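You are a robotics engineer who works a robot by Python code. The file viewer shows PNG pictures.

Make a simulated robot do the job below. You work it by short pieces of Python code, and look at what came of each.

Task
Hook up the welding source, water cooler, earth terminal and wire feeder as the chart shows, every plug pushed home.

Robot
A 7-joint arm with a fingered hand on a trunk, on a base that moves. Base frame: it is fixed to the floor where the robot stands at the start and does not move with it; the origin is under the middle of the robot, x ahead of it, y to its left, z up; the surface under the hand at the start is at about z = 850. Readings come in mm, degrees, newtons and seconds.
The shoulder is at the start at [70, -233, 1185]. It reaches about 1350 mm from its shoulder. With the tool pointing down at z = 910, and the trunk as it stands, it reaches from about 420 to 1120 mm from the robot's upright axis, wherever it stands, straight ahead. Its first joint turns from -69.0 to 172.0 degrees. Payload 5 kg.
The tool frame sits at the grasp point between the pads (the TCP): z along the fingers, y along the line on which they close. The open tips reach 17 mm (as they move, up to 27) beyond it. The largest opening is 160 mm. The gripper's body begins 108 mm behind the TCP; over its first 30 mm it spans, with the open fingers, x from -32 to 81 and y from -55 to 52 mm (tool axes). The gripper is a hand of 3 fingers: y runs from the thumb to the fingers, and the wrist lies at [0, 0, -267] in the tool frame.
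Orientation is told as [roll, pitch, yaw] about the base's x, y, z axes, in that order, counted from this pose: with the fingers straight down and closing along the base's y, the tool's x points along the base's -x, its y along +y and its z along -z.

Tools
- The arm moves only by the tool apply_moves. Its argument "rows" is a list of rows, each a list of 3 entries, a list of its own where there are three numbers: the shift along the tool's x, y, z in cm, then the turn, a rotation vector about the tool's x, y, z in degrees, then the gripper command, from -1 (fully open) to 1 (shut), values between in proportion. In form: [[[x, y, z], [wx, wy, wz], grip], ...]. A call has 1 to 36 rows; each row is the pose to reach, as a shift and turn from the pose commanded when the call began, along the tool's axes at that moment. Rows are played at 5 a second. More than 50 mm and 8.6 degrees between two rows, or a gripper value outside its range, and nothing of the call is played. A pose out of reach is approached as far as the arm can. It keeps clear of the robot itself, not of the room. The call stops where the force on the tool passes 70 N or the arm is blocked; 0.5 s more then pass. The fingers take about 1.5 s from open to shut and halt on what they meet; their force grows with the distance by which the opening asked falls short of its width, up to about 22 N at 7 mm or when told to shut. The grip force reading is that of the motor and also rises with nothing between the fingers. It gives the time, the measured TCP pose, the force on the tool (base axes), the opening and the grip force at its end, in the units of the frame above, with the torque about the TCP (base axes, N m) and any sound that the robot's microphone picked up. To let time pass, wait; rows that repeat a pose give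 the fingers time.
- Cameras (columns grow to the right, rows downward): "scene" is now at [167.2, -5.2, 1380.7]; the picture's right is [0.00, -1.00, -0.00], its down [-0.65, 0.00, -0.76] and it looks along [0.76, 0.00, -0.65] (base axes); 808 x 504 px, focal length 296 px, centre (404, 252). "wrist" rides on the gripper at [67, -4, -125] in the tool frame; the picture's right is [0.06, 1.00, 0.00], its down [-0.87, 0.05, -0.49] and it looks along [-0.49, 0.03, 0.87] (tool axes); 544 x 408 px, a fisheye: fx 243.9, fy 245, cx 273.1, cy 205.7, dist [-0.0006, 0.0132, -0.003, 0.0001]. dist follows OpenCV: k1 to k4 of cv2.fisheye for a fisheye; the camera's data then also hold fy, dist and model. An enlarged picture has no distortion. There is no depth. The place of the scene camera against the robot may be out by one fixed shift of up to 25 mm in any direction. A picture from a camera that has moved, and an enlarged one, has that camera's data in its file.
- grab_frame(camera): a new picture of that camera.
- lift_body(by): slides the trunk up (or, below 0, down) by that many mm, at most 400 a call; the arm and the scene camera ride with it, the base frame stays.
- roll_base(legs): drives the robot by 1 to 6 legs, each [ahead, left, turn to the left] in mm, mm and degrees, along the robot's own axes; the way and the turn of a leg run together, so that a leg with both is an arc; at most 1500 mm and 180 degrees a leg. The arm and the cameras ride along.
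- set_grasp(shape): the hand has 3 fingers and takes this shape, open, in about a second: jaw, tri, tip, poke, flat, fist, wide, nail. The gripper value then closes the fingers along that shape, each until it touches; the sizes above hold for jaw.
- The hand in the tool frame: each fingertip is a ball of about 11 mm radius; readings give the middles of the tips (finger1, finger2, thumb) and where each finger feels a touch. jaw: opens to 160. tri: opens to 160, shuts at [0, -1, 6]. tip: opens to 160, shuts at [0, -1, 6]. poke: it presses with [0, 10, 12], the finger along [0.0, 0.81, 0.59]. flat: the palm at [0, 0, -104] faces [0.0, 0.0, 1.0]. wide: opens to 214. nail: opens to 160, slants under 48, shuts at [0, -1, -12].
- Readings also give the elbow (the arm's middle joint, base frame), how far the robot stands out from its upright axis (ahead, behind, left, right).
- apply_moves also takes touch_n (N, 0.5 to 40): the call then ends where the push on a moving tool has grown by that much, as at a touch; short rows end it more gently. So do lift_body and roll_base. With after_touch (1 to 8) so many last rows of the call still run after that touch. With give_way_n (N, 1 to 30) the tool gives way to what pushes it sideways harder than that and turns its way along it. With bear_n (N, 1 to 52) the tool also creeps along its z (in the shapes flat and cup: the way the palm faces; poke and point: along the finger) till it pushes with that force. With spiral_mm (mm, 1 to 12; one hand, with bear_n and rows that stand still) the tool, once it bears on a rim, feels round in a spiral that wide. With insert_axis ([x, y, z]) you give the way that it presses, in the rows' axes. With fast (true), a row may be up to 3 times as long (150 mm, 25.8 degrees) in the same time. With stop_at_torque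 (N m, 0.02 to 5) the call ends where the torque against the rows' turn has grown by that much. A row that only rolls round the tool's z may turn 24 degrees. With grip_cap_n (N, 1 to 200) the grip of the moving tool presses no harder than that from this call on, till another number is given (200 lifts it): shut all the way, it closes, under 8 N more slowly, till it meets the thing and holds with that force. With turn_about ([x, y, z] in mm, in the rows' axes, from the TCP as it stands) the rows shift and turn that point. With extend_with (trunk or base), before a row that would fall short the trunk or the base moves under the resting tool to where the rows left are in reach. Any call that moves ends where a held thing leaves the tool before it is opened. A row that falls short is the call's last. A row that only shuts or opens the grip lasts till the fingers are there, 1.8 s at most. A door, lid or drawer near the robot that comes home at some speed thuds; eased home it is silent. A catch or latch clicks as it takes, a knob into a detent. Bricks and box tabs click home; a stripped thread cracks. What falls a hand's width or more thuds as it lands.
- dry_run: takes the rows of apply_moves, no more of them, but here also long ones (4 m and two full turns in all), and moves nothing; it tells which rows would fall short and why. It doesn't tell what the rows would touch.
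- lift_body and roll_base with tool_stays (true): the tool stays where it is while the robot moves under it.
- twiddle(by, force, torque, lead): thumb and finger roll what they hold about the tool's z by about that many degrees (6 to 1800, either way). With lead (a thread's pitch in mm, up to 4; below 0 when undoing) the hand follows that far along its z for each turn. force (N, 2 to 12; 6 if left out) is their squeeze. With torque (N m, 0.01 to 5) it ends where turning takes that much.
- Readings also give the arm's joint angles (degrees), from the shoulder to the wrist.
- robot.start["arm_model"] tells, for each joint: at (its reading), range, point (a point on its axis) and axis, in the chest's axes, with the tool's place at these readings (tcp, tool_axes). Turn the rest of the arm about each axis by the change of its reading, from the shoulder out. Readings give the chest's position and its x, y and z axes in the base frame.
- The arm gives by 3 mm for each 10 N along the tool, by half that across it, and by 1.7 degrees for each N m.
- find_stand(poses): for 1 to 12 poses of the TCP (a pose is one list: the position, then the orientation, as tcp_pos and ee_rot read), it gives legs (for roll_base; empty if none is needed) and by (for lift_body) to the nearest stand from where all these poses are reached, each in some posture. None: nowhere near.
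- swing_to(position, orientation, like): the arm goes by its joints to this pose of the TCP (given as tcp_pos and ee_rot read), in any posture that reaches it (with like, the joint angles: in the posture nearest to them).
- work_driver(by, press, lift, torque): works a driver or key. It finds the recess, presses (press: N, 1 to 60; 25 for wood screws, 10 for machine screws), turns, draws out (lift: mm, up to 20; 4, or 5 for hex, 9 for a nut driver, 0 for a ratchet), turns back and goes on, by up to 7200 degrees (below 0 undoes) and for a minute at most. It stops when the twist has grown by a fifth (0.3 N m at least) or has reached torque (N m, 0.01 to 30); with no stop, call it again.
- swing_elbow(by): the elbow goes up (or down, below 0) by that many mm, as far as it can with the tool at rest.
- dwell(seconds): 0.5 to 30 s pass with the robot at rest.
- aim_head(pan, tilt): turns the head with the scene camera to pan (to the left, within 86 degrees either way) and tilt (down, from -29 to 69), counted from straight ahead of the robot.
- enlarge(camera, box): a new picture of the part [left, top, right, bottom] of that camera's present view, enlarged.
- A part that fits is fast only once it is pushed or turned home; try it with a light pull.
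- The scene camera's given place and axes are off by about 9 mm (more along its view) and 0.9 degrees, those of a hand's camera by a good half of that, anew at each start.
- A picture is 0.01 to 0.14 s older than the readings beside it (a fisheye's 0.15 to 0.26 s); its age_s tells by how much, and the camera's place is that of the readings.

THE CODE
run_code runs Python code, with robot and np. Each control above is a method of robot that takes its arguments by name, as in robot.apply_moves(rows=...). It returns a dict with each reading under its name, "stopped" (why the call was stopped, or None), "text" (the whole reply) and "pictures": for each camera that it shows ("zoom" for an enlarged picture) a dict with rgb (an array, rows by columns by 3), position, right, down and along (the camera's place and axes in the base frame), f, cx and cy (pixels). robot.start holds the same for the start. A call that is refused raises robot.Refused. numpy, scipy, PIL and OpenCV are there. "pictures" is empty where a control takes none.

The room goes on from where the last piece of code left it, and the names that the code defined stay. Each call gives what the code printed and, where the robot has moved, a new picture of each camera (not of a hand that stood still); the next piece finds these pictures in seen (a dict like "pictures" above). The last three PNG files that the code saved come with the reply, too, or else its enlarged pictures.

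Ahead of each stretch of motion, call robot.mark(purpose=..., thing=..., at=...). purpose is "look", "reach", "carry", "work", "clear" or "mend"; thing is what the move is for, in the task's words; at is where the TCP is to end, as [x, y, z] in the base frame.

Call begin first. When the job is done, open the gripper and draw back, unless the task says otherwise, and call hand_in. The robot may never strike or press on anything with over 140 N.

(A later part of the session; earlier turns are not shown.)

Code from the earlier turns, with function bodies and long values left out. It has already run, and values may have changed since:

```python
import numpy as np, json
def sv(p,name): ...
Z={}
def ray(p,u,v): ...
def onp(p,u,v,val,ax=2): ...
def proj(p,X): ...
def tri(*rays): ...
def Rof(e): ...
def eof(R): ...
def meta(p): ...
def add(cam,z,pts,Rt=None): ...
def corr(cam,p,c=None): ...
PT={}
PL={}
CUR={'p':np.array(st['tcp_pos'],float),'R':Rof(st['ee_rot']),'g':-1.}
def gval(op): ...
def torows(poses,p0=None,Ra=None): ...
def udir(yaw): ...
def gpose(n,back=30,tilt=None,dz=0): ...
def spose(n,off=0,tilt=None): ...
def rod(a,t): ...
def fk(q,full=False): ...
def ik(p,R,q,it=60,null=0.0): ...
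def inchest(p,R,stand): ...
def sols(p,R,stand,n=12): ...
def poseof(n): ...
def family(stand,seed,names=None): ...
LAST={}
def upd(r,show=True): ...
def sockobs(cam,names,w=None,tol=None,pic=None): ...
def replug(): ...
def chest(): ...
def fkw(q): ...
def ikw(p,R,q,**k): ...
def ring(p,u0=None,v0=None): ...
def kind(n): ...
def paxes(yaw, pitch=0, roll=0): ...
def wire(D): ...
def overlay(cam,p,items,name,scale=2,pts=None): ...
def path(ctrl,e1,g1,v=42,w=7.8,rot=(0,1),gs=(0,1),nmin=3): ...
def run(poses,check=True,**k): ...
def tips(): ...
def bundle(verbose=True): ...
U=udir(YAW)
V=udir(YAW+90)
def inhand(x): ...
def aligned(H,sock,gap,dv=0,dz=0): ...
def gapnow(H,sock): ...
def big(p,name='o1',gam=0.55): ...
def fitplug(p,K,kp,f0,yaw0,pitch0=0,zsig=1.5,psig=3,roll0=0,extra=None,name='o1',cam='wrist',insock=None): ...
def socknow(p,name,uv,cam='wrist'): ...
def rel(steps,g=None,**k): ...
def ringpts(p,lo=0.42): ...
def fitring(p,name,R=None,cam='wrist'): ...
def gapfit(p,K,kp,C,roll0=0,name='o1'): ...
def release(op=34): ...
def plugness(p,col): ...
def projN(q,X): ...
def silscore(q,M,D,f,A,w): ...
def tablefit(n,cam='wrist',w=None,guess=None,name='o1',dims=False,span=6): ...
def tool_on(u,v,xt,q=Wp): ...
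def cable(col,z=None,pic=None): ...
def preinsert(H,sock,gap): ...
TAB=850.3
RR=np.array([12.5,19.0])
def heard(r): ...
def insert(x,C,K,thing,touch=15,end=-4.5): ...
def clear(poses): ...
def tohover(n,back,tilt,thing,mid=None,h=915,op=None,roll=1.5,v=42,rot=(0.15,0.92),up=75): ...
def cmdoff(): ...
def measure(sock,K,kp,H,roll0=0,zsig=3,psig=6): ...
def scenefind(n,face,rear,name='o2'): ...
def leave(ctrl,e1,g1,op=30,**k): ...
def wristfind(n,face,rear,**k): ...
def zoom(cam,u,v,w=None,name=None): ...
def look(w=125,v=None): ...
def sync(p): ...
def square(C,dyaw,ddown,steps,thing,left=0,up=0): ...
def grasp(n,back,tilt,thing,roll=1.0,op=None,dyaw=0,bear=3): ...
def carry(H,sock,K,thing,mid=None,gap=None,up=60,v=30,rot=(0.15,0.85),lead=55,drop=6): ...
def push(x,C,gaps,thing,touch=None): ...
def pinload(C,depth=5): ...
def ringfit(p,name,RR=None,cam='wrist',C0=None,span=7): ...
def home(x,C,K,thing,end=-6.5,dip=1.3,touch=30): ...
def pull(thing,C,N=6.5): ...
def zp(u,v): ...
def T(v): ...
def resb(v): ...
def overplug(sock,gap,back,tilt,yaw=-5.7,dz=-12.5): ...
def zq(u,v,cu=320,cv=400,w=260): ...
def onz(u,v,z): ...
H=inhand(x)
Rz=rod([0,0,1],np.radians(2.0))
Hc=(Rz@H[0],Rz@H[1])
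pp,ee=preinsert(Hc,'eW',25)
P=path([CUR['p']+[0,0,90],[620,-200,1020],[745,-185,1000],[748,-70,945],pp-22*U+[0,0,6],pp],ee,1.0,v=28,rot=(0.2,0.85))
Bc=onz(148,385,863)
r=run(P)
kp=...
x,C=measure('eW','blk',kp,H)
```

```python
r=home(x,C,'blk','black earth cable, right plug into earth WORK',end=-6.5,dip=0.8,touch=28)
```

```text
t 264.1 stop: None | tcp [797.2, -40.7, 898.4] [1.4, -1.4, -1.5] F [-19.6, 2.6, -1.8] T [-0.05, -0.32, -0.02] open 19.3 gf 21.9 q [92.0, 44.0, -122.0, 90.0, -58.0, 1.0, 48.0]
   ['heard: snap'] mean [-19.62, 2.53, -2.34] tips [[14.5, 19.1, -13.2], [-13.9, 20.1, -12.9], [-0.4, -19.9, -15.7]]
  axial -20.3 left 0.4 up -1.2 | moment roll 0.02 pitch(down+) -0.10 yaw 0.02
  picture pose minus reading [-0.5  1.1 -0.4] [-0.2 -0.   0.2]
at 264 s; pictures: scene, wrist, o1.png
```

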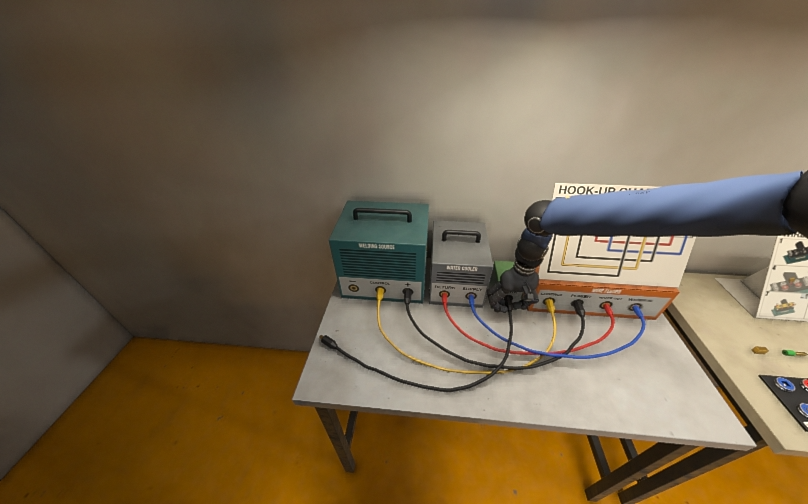

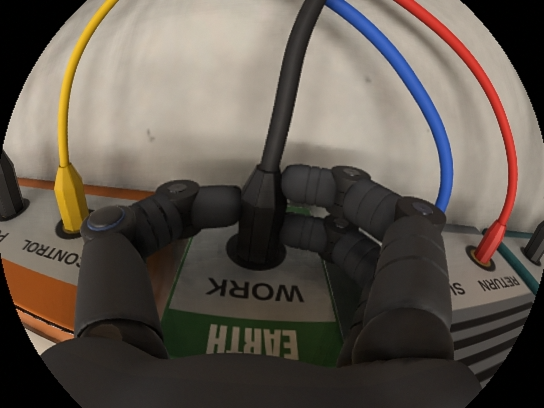

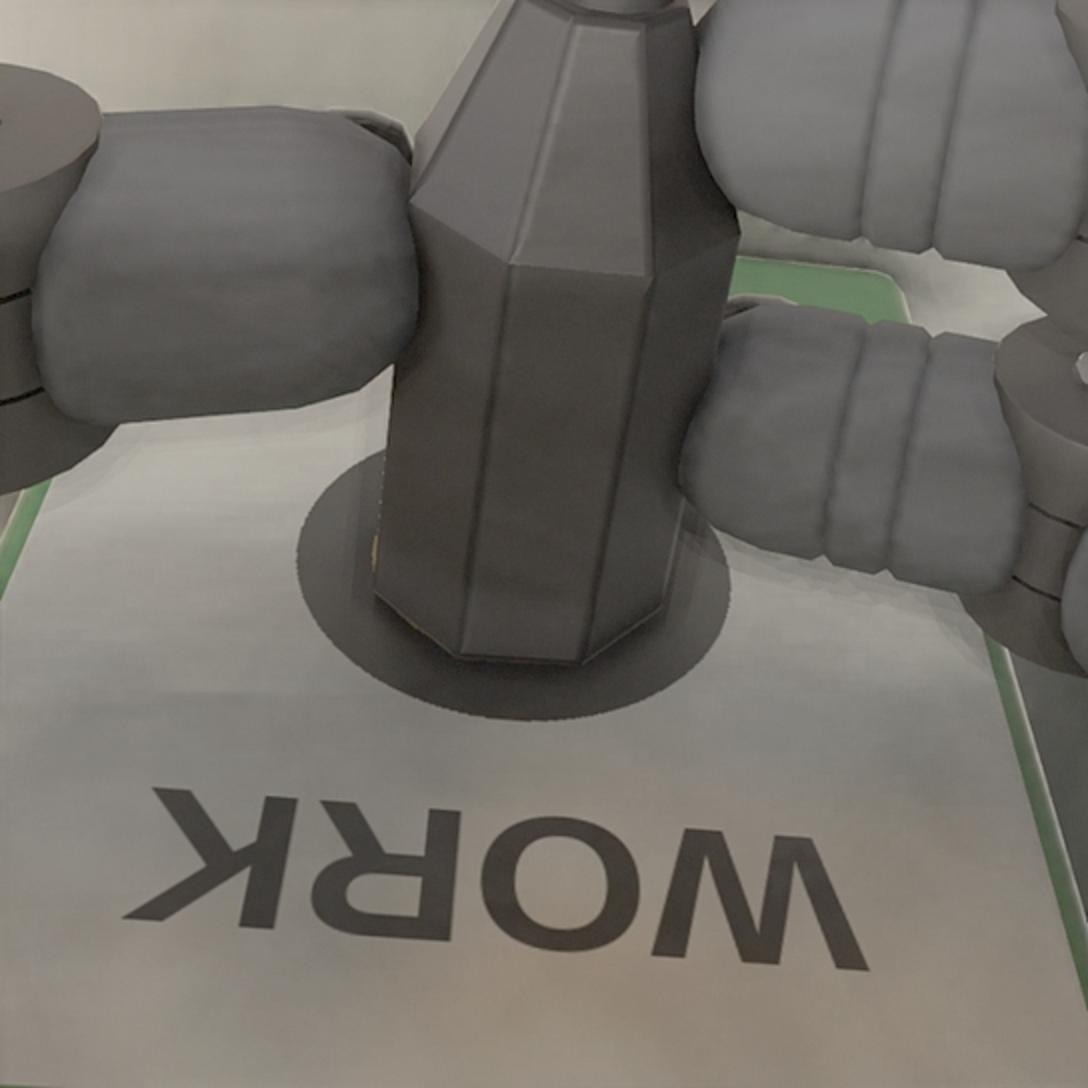

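```python
C=ringfit(Z['w1'],'eW',RR,C0=C)
kp={(0,3):(374,591),(0,2):(457,658),(0,1):(581,664),(0,0):(661,607),(1,3):(411,202),(1,2):(509,262),(1,1):(652,277),(1,0):(739,232),(2,2):(572,20),(2,1):(645,28)}
g=gapfit(Z['w1'],'blk',kp,C,-2,name='o2')
if g[0]<0.6:
    r=pull('black earth cable, right plug in earth WORK',C,N=6)
    look(140,242); sync(Z['w1'])
```

```text
eW ring [827.4 -41.4 911.1] n 48 84 vs map (ahead,left,up) [-0.1 -0.   0.6]
gap -0.1 yaw -6.4 pitch -0.4 roll -3.0 cost 1.2
t 265.5 stop: None | tcp [797.1, -40.2, 899.2] [1.3, -1.3, -1.5] F [9.0, -0.1, -4.6] T [-0.01, 0.06, 0.03] open 19.3 gf 22.7 q [93.0, 44.0, -122.0, 91.0, -58.0, 1.0, 48.0]
  tips [[14.5, 19.1, -13.2], [-13.9, 20.1, -12.9], [-0.3, -20.3, -13.9]] touch [[12.9, 11.7, -13.5], [-15.3, 11.8, -13.1], [-0.8, -12.0, -14.4]] mean [7.58, -0.67, -5.59] []
  axial 7.1 left -0.1 up -4.5 | moment roll 0.02 pitch(down+) -0.17 yaw 0.15
  picture pose minus reading [-1.  -0.1  0.1] [-0.2  0.   0.2]
at 266 s; pictures: scene, wrist, o2.png, o1.png
```

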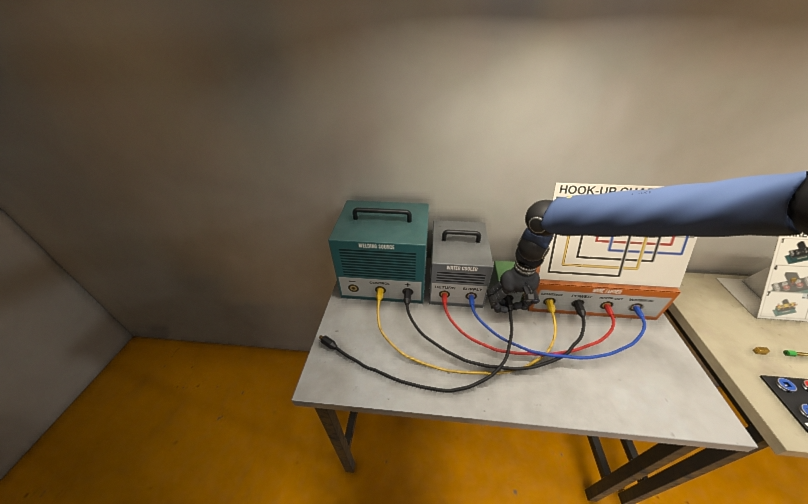

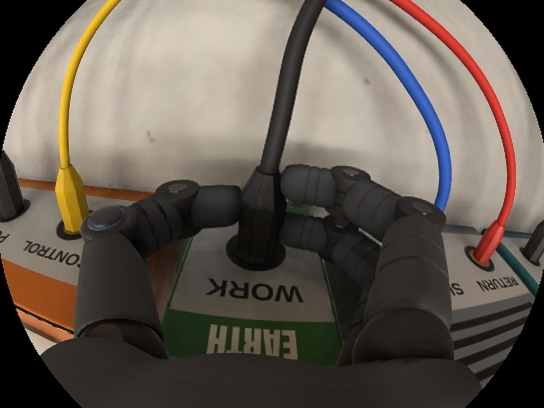

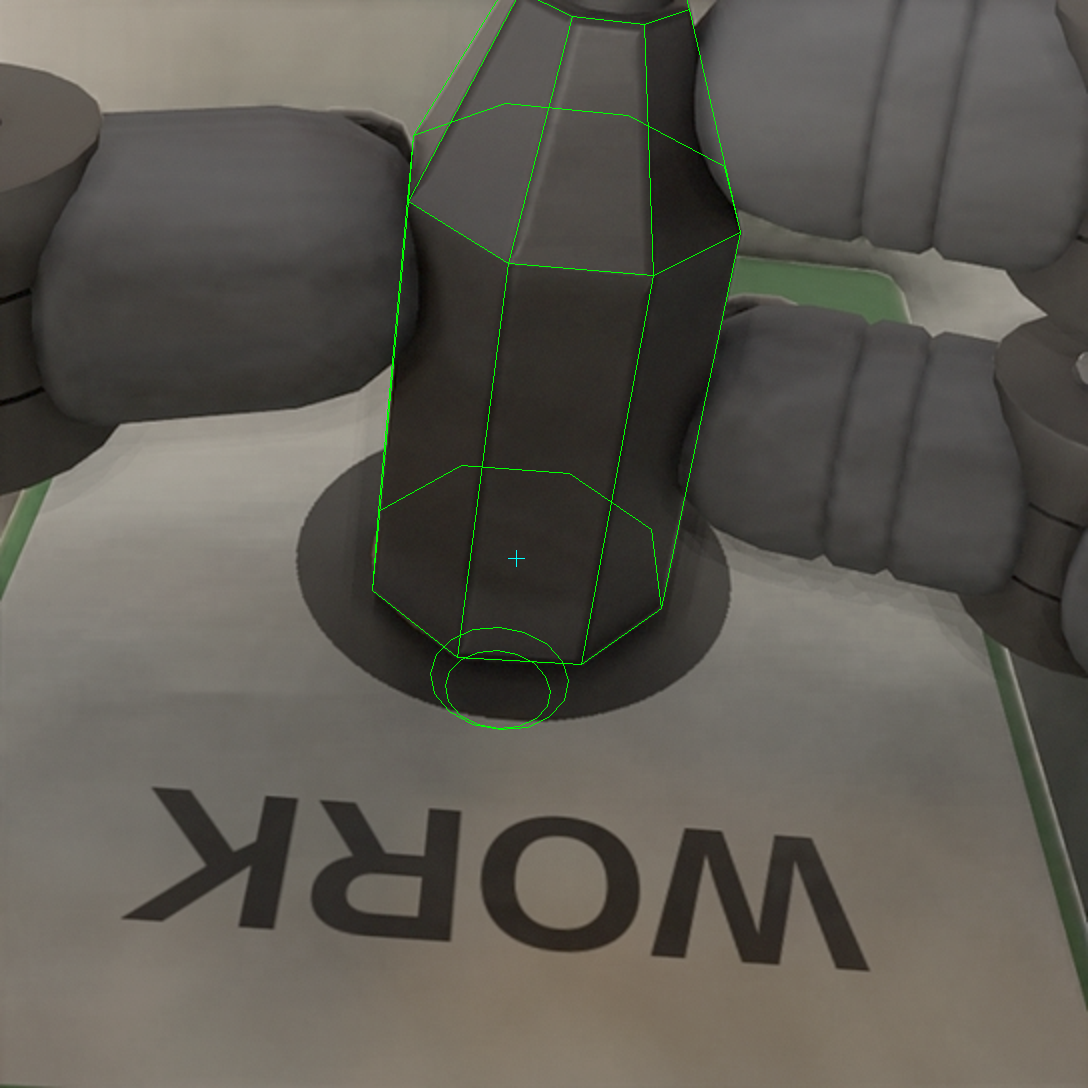

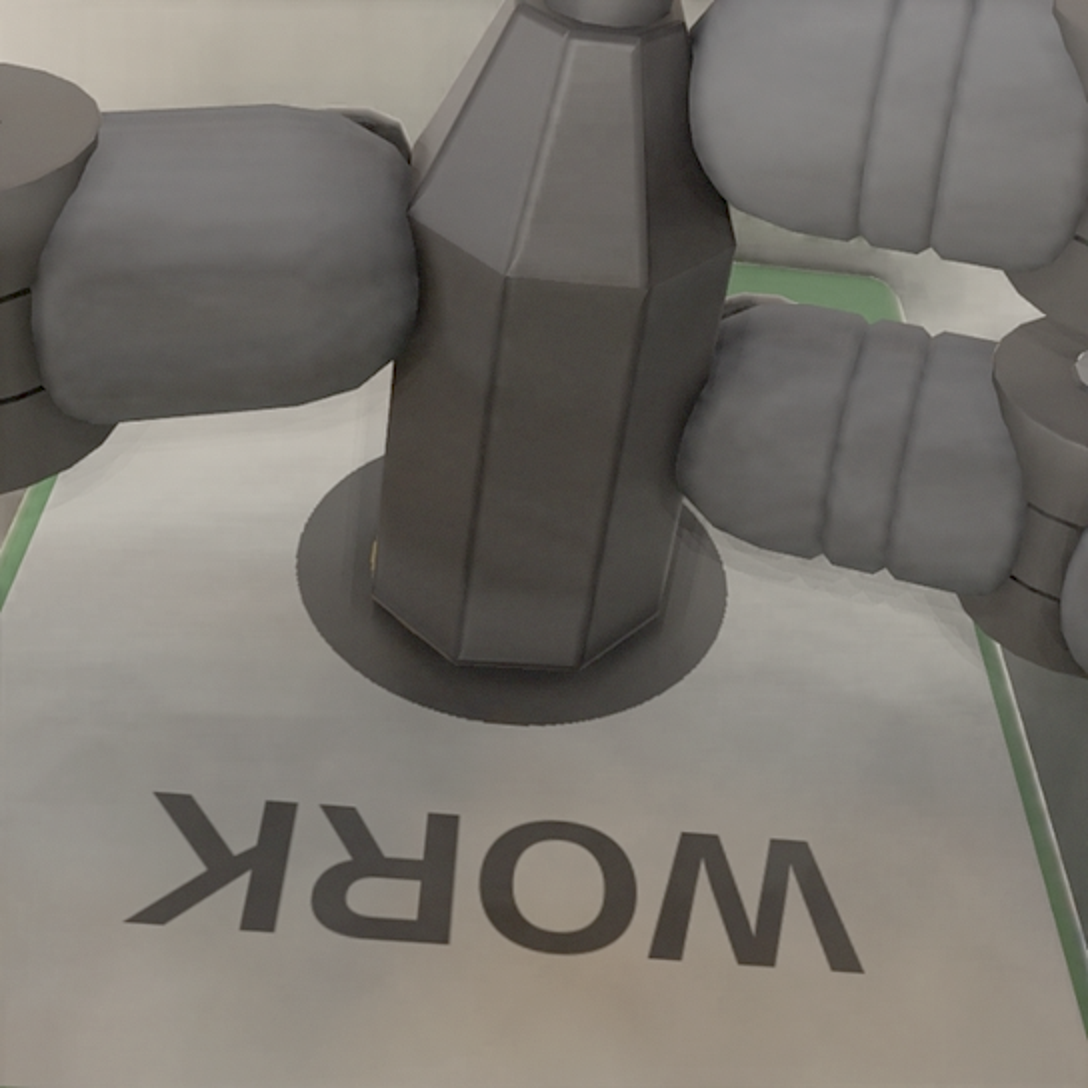

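```python
PT['fC']=np.array([815.0,-176.3,910.3])
p1,e1=overplug('fC',1.0,28,5,yaw=-5.5,dz=-13.5)
P=leave([CUR['p']+[0,0,80]-14*U,p1+[0,0,84]-12*U,p1],e1,gval(36),op=39,v=26,rot=(0.05,0.7))
print(len(P),[p.round().astype(int).tolist() for p,_,_ in P])
robot.mark(purpose='reach',thing='yellow control cable, right plug in feeder CONTROL',at=p1.tolist())
r=run(P); look(140,242); sync(Z['w1'])
```

```text
14 [[799, -40, 899], [799, -40, 899], [799, -40, 899], [798, -41, 904], [796, -43, 919], [792, -55, 939], [788, -73, 952], [786, -95, 959], [785, -118, 958], [784, -140, 951], [786, -158, 937], [788, -169, 917], [790, -172, 902], [791, -173, 897]]
t 268.8 stop: None | tcp [786.0, -172.5, 895.6] [1.3, -5.1, -5.7] F [0.9, 0.3, 0.2] T [-0.02, 0.01, 0.01] open 36.6 gf 0.1 q [94.0, 54.0, -124.0, 90.0, -54.0, -1.0, 42.0]
  picture pose minus reading [-0.7  1.6  1. ] [-0.1  0.1  0.1]
at 269 s; pictures: scene, wrist, o1.png
```

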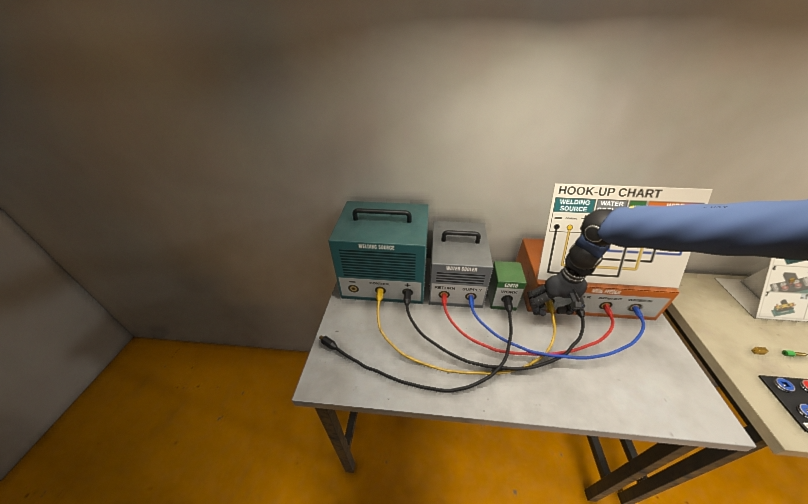

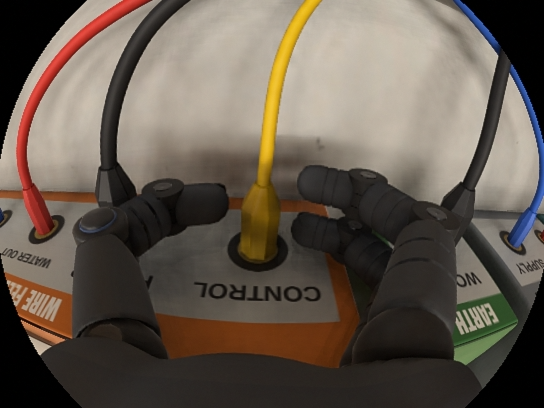

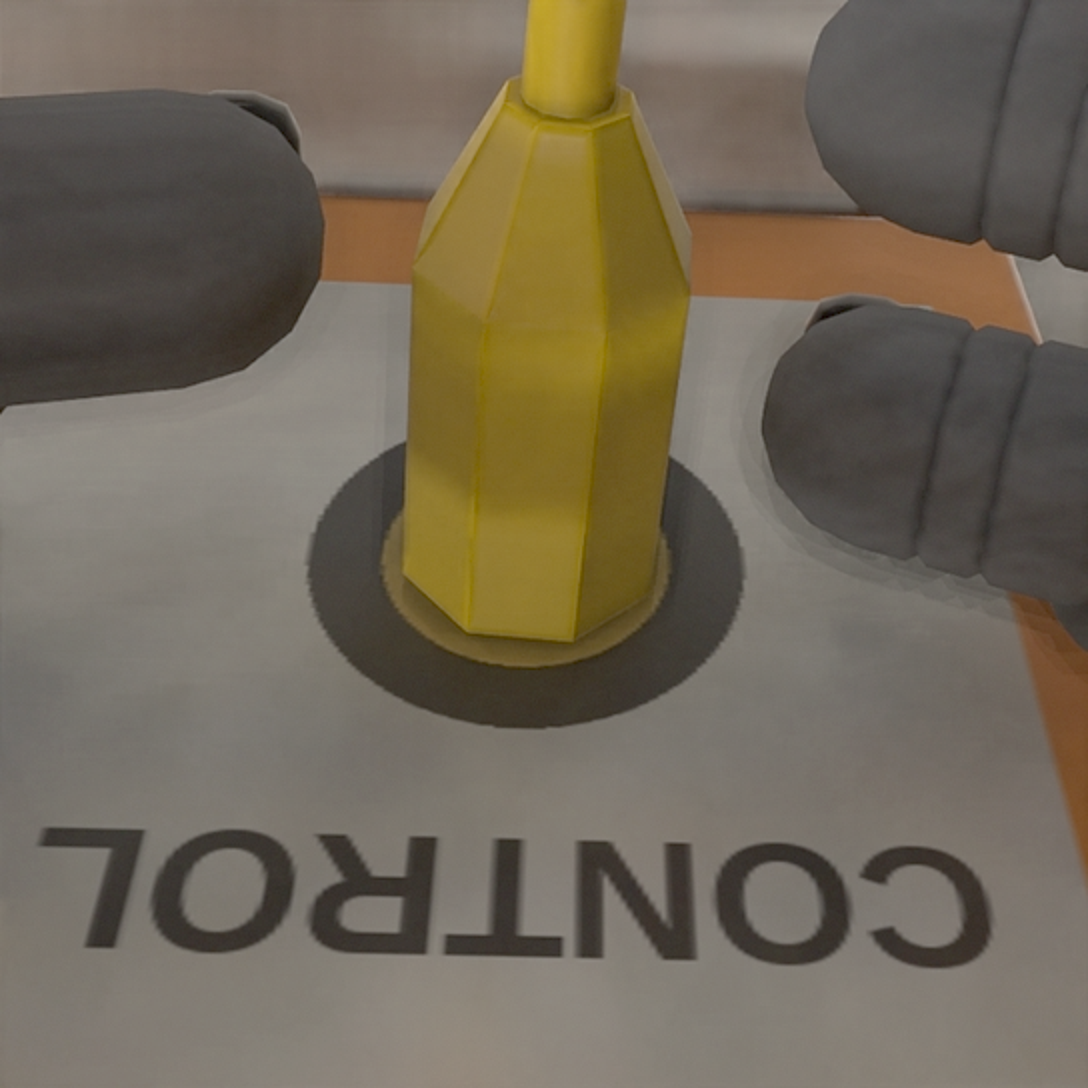

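```python
look(140,242); sync(Z['w1'])
C=ringfit(Z['w1'],'fC',RR)
kp={(0,3):(404,576),(0,2):(469,633),(0,1):(575,642),(0,0):(650,597),(1,3):(414,268),(1,2):(485,320),(1,1):(609,333),(1,0):(690,294),(2,2):(537,121),(2,1):(594,125)}
g=gapfit(Z['w1'],'yel',kp,C,4)
f=C-g[0]*U; print('face in tool',CUR['R'].T@(f-CUR['p']),'grip pt',CUR['R'].T@(f-28*U-CUR['p']))
M0=np.array(LAST['wrist_torque']);F0=np.array(LAST['ft_force'])
pr_=zoom('wrist',42,218,60); big(pr_,'o2')
```

```text
picture pose minus reading [0. 0. 0.] [0. 0. 0.]
fC ring [ 814.6 -174.   911.6] n 81 94 vs map (ahead,left,up) [-0.6  2.3  1.3]
gap 0.7 yaw -7.6 pitch 1.7 roll 2.3 cost 1.7
face in tool [-30.    0.1 -12.4] grip pt [ -2.1   0.2 -14.9]
at 269 s; pictures: o1.png, o2.png
```

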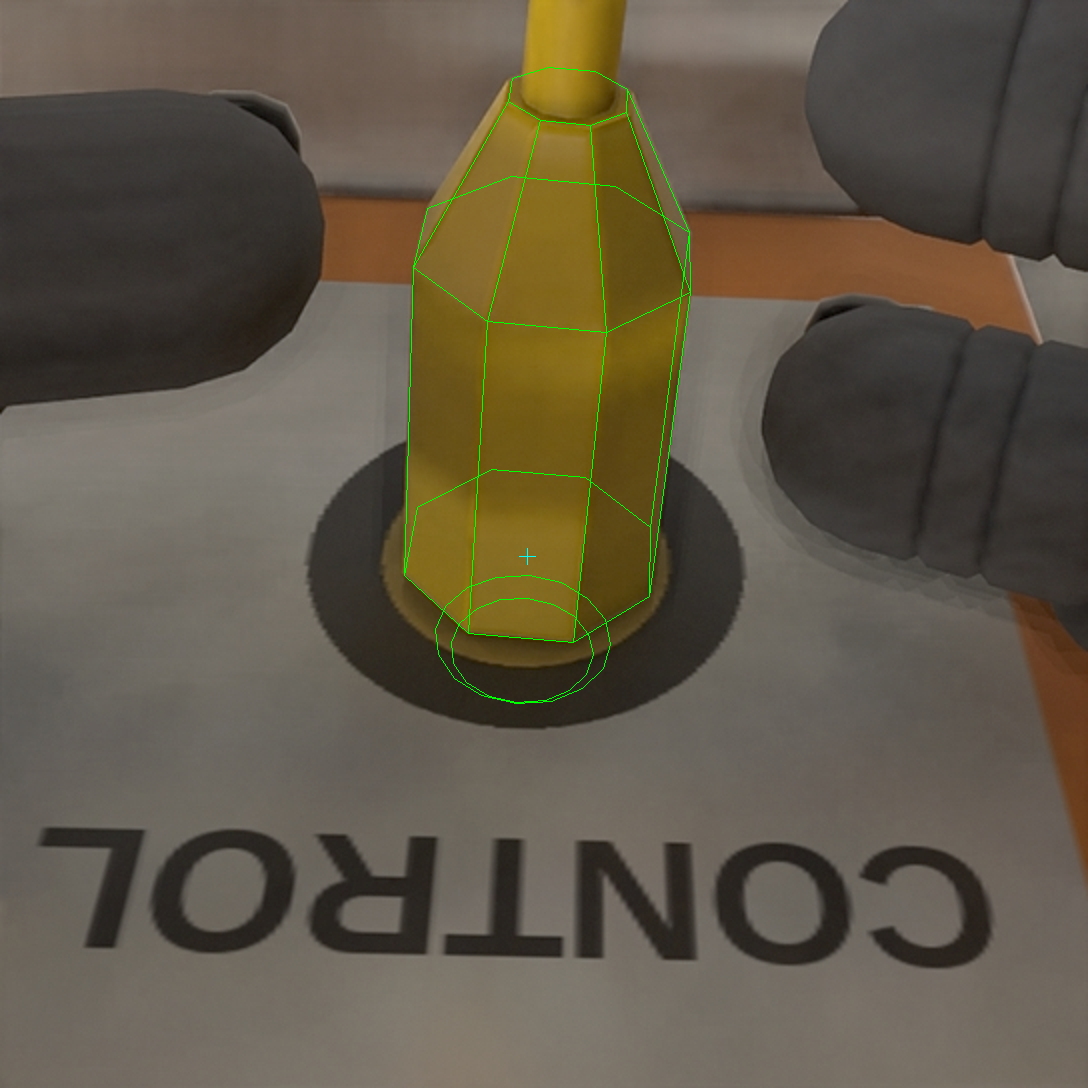

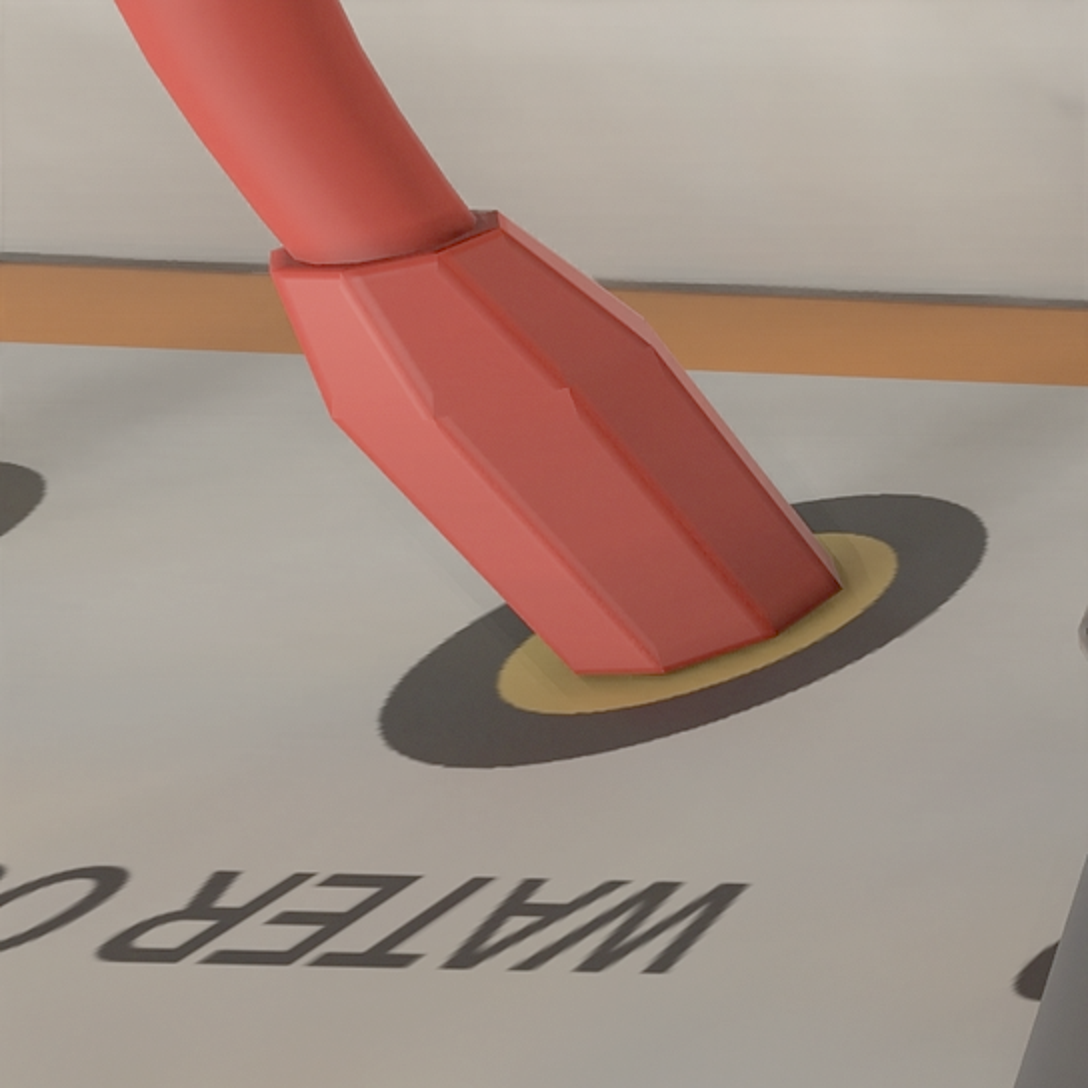

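```python
Cr=ringfit(pr_,'fO',RR)
kpr={(0,2):(578,673),(0,1):(665,673),(0,0):(776,635),(0,7):(841,587),(1,2):(333,415),(1,1):(435,417),(1,0):(570,388),(1,7):(654,347)}
gapfit(pr_,'red',kpr,Cr,0,name=None)
robot.mark(purpose='reach',thing='yellow control cable, right plug in feeder CONTROL',at=(CUR['p']+1.5*U).tolist())
d=np.array([0,0,1.0])+1.5*U+0.5*V
r=rel([d]*6,[gval(28),1,1,1,1,1]); pinload(C)
r=square(C,1.6,1.8,[1.5,4,6.5,8.5,9,9,9],'yellow control cable, right plug: press flush in feeder CONTROL')
look(140,242); sync(Z['w1'])
```

```text
fO ring [ 796.4 -352.3  911.8] n 93 102 vs map (ahead,left,up) [-0.8  2.8  1.1]
gap 0.4 yaw -7.3 pitch 0.8 roll -5.1 cost 2.9
t 271.8 stop: None | tcp [788.0, -172.3, 896.3] [1.4, -5.3, -5.7] F [-0.9, 0.3, -0.2] T [0.02, 0.02, 0.04] open 12.8 gf 21.8 q [94.0, 54.0, -124.0, 90.0, -54.0, -1.0, 42.0]
  tips [[15.1, 14.1, -11.9], [-14.7, 18.0, -11.9], [0.2, -19.6, -13.7]] touch [[12.5, 6.7, -12.0], [-14.5, 10.0, -12.2], [0.0, -11.2, -13.8]] mean [-0.19, -0.21, 0.18] []
  axial -1.0 left -0.6 up -0.0 | moment roll 0.03 pitch(down+) 0.03 yaw 0.05
t 273.4 stop: None | tcp [789.1, -173.6, 897.5] [1.3, -3.5, -4.3] F [-21.4, 1.1, 0.5] T [0.02, -0.3, 0.05] open 12.2 gf 21.4 q [94.0, 53.0, -124.0, 88.0, -55.0, 2.0, 40.0]
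   [] [[15.1, 14.1, -11.9], [-14.6, 17.9, -11.0], [0.2, -19.5, -14.3]] [[12.2, 6.3, -12.6], [-15.5, 10.4, -12.1], [-0.1, -11.6, -13.9]]
  axial -21.6 left -0.0 up 0.2 | moment roll 0.07 pitch(down+) 0.01 yaw -0.01
  picture pose minus reading [0.5 0.1 0.5] [-0.2  0.1  0.1]
at 273 s; pictures: scene, wrist, o1.png
```

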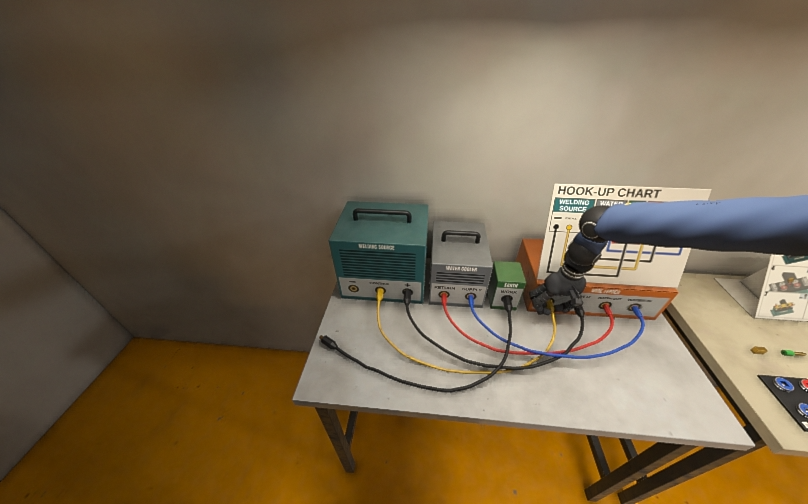

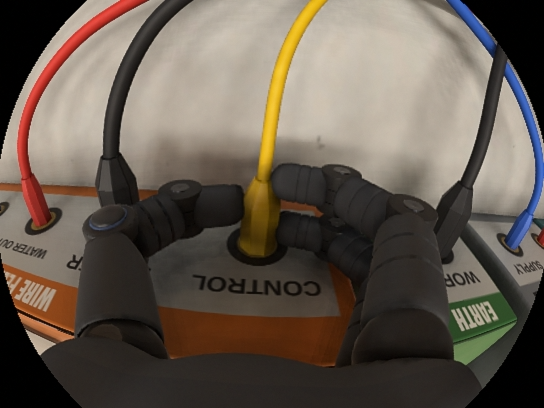

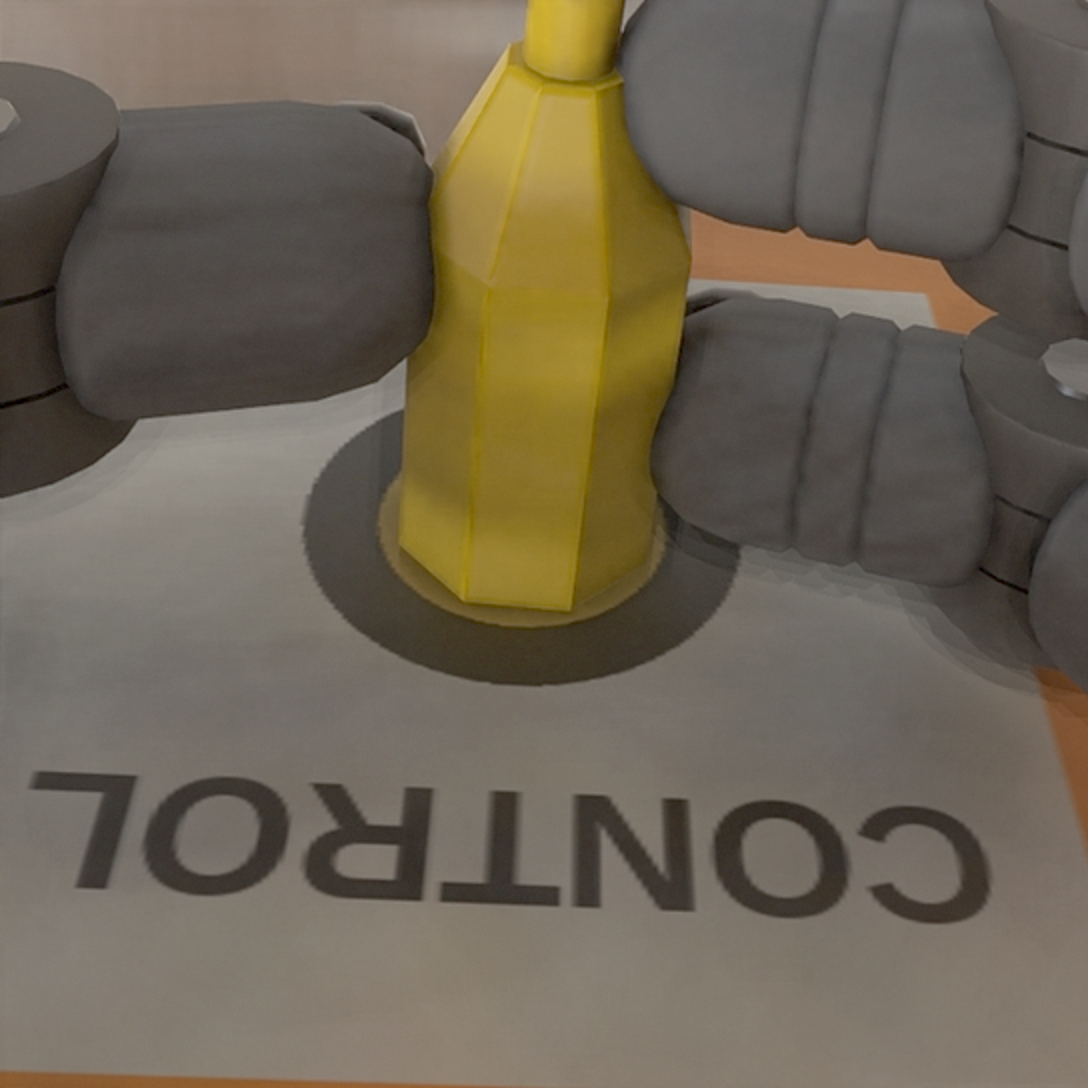

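```python
C=ringfit(Z['w1'],'fC',RR,C0=C)
kp={(0,3):(399,544),(0,2):(465,602),(0,1):(571,611),(0,0):(646,566),(1,2):(488,286),(1,1):(611,298),(1,0):(691,258),(2,2):(541,85),(2,1):(597,89)}
g=gapfit(Z['w1'],'yel',kp,C,2,name=None)
if g[0]<0.5:
    r=pull('yellow control cable, right plug in feeder CONTROL',C,N=3)
p=zoom('scene',330,343,70); big(p,'o2'); S=corr('scene',p)
```

```text
fC ring [ 816.3 -176.1  911. ] n 84 77 vs map (ahead,left,up) [1.3 0.3 0.7]
gap 0.2 yaw -7.0 pitch -0.1 roll 1.2 cost 0.7
t 274.5 stop: None | tcp [787.0, -172.8, 897.8] [1.4, -3.4, -4.4] F [2.6, -2.8, -0.6] T [0.04, 0.02, 0.01] open 12.1 gf 21.7 q [94.0, 53.0, -124.0, 88.0, -56.0, 1.0, 40.0]
  tips [[15.1, 14.1, -11.9], [-14.8, 17.0, -11.3], [0.1, -19.0, -13.3]] touch [[11.9, 7.4, -11.7], [-15.0, 10.2, -11.3], [0.3, -10.2, -12.7]] mean [0.94, -1.96, -0.9] []
  axial 0.3 left -2.2 up -1.1 | moment roll 0.03 pitch(down+) -0.03 yaw 0.08
at 275 s; pictures: scene, wrist, o2.png
```

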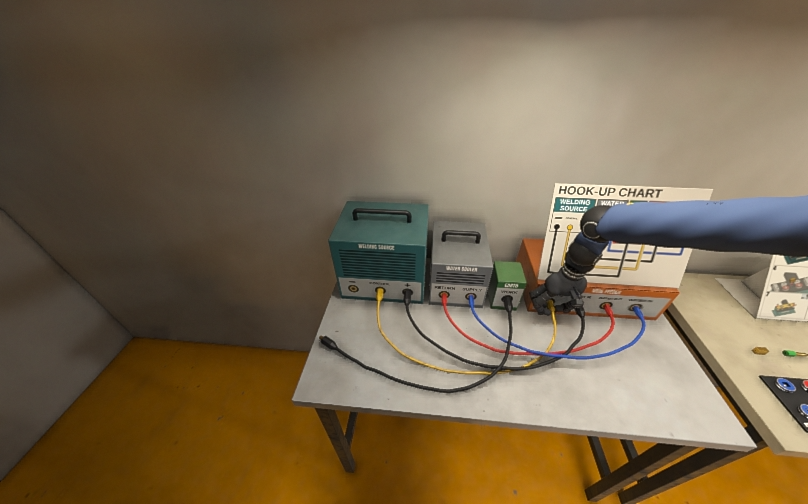

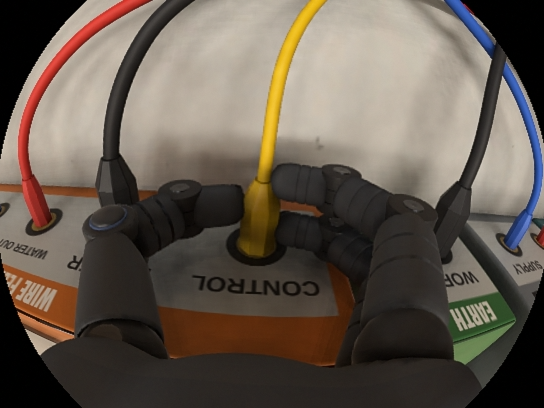

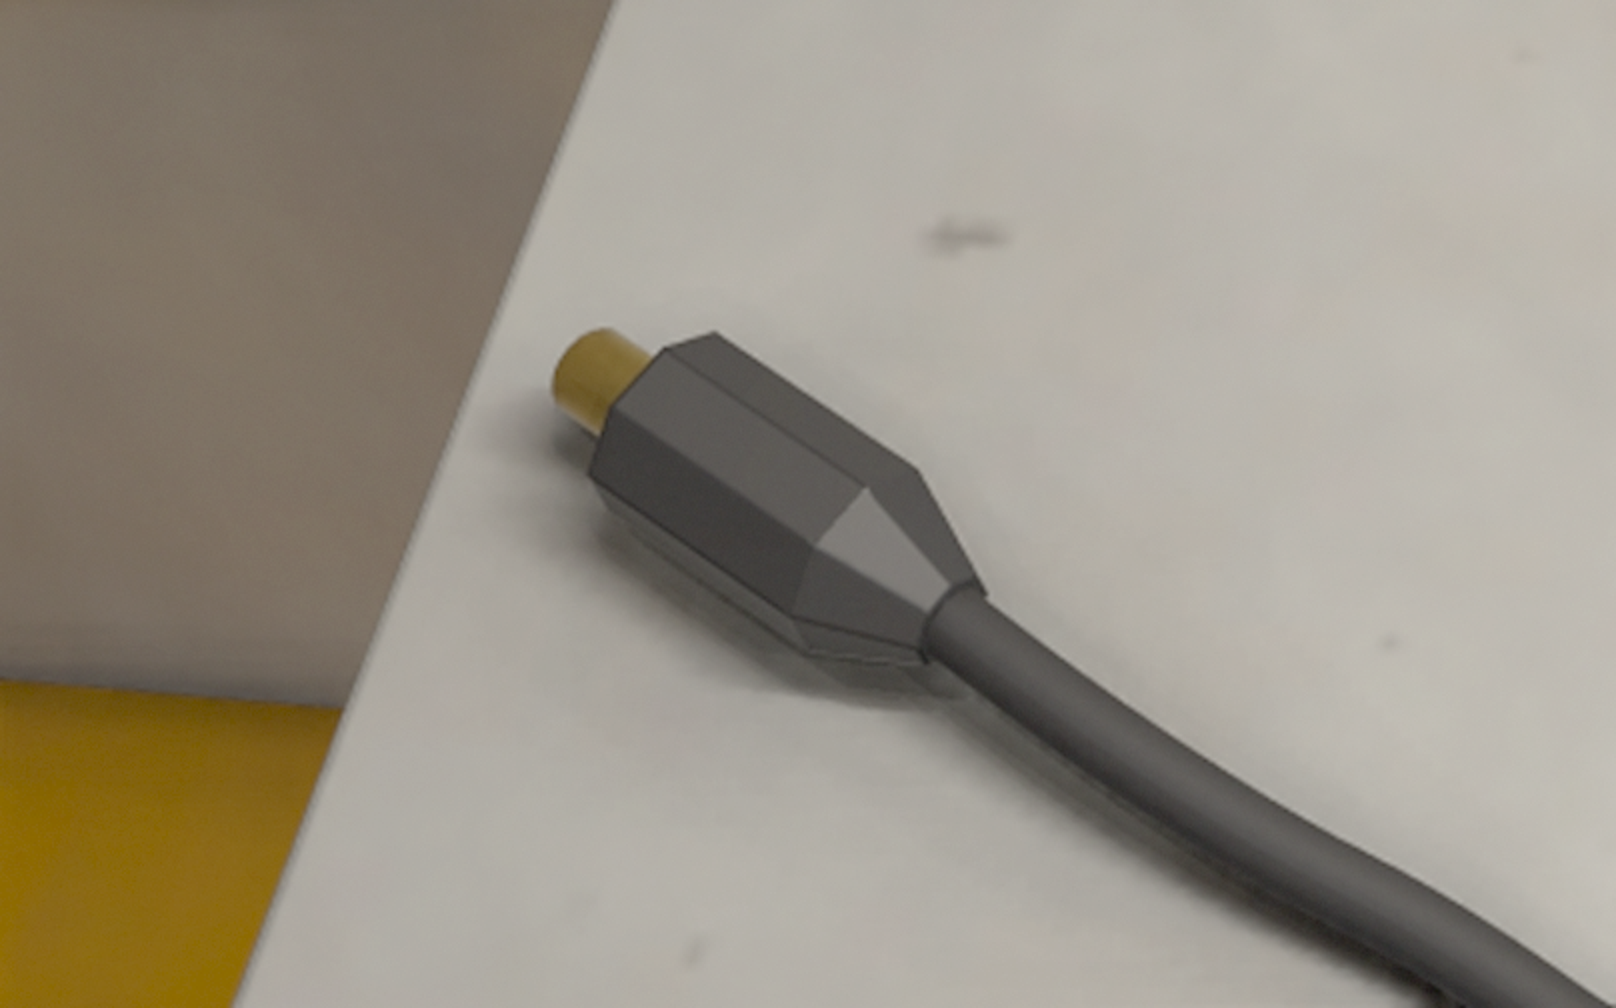

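```python
a=onp(S,655/2,415/2,TAB+12.4); b=onp(S,955/2,622/2,TAB+12.4); print(a,b,np.linalg.norm(a-b))
PL['b2L']=(a,np.degrees(np.arctan2(*(a-b)[[1,0]]))); print(PL['b2L'])
r=tohover('b2L',33,9,'black earth cable, left plug',roll=1,h=897,up=90,op=40,mid=[[700,-60,1020],[690,280,1010]])
if r: tablefit('b2L',w=150,span=4)
```

```text
[710.5 558.3 862.7] [678.4 511.6 862.7] 56.66285414374311
(array([710.5, 558.3, 862.7]), np.float64(55.46625305324637))
25 clear 50.4 z [897, 897, 897, 905, 928, 954, 971, 982, 989, 994, 998, 1000, 1001, 1001, 1000, 999, 996, 992, 987, 979, 969, 954, 930, 905, 896]
t 281.5 stop: None | tcp [686.5, 532.7, 896.5] [0.8, -8.9, 55.8] F [0.0, 1.0, 0.1] T [0.02, 0.0, 0.0] open 39.7 gf 0.0 q [89.0, 2.0, -117.0, 92.0, -56.0, -6.0, 34.0]
b2L wrist face [707.3 557.6 862.7] yaw 56.1 moved [-3.2 -0.7  0. ] score 0.31
at 282 s; pictures: scene, wrist, o1.png
```

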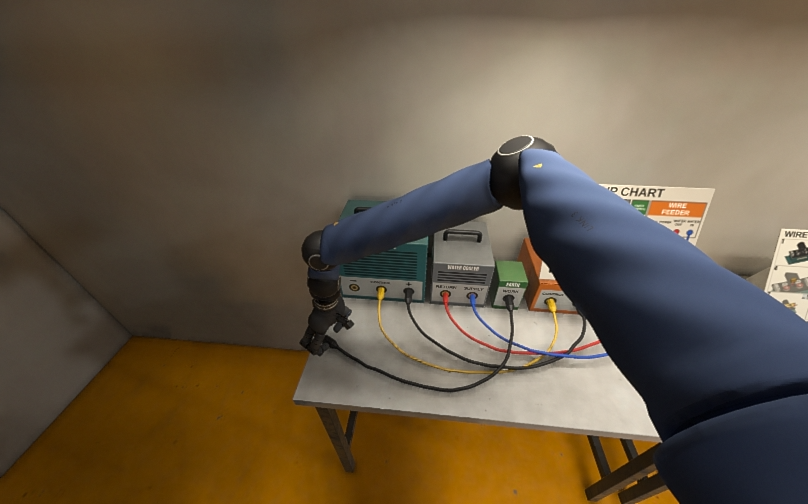

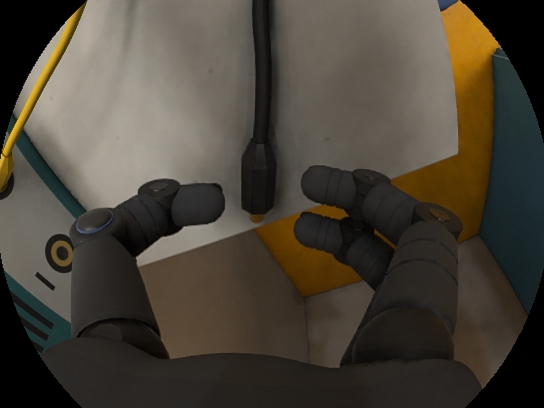

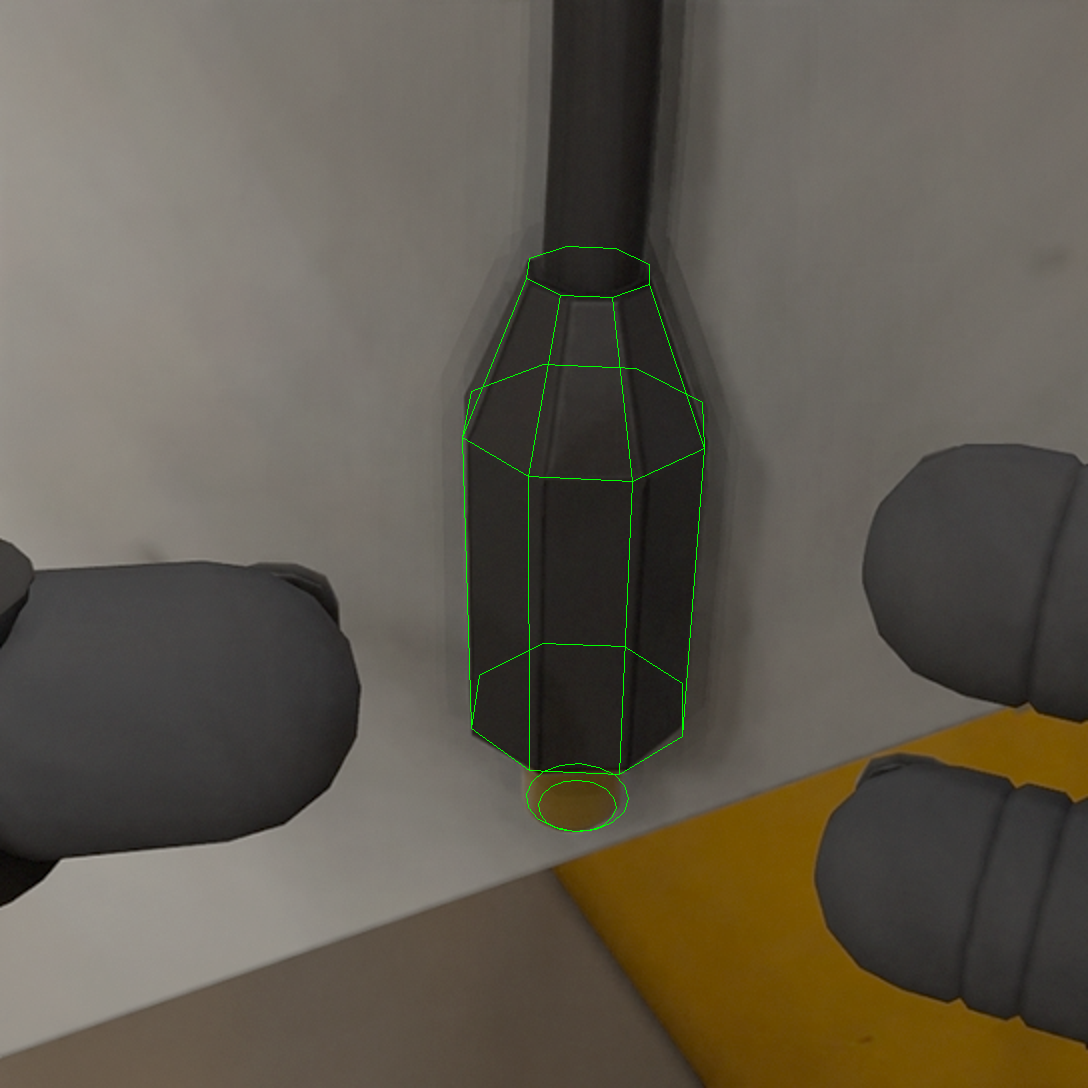

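```python
PL['b2L']=(PL['b2L'][0],55.3)
r=grasp('b2L',33,9,'black earth cable, left plug',roll=1.0,op=34,dyaw=0.5)
```

```text
picture pose minus reading [ 0.7 -1.  -0.6] [-0.1  0.2 -0. ]
t 282.9 stop: None | tcp [688.6, 530.3, 852.7] [1.2, -9.1, 55.6] F [0.4, 0.5, 0.5] T [0.0, -0.04, 0.0] open 32.9 gf 0.1 q [86.0, 1.0, -118.0, 89.0, -53.0, -8.0, 31.0]
b2L wrist face [705.7 556.6 862.7] yaw 55.6 moved [-1.7 -1.   0. ] score 0.51
  picture pose minus reading [-0.4  0.1 -1.2] [-0.   0.1  0.1]
  left to shift: ahead -1.6 side 1.2
t 285.4 stop: None | tcp [686.6, 531.1, 849.0] [1.2, -9.1, 55.6] F [0.1, -0.9, 0.9] T [-0.05, 0.05, 0.01] open 18.8 gf 15.6 q [85.0, 1.0, -118.0, 89.0, -53.0, -8.0, 31.0]
  tips [[15.0, 16.1, -13.3], [-15.1, 21.7, -12.4], [-0.1, -21.9, -14.6]] touch [[13.4, 9.4, -11.3], [-14.7, 11.6, -12.9], [-0.4, -12.8, -14.2]]
  picture pose minus reading [ 0.3 -1.7  1.3] [-0.1  0.1  0.1]
at 285 s; pictures: scene, wrist, o1.png
```

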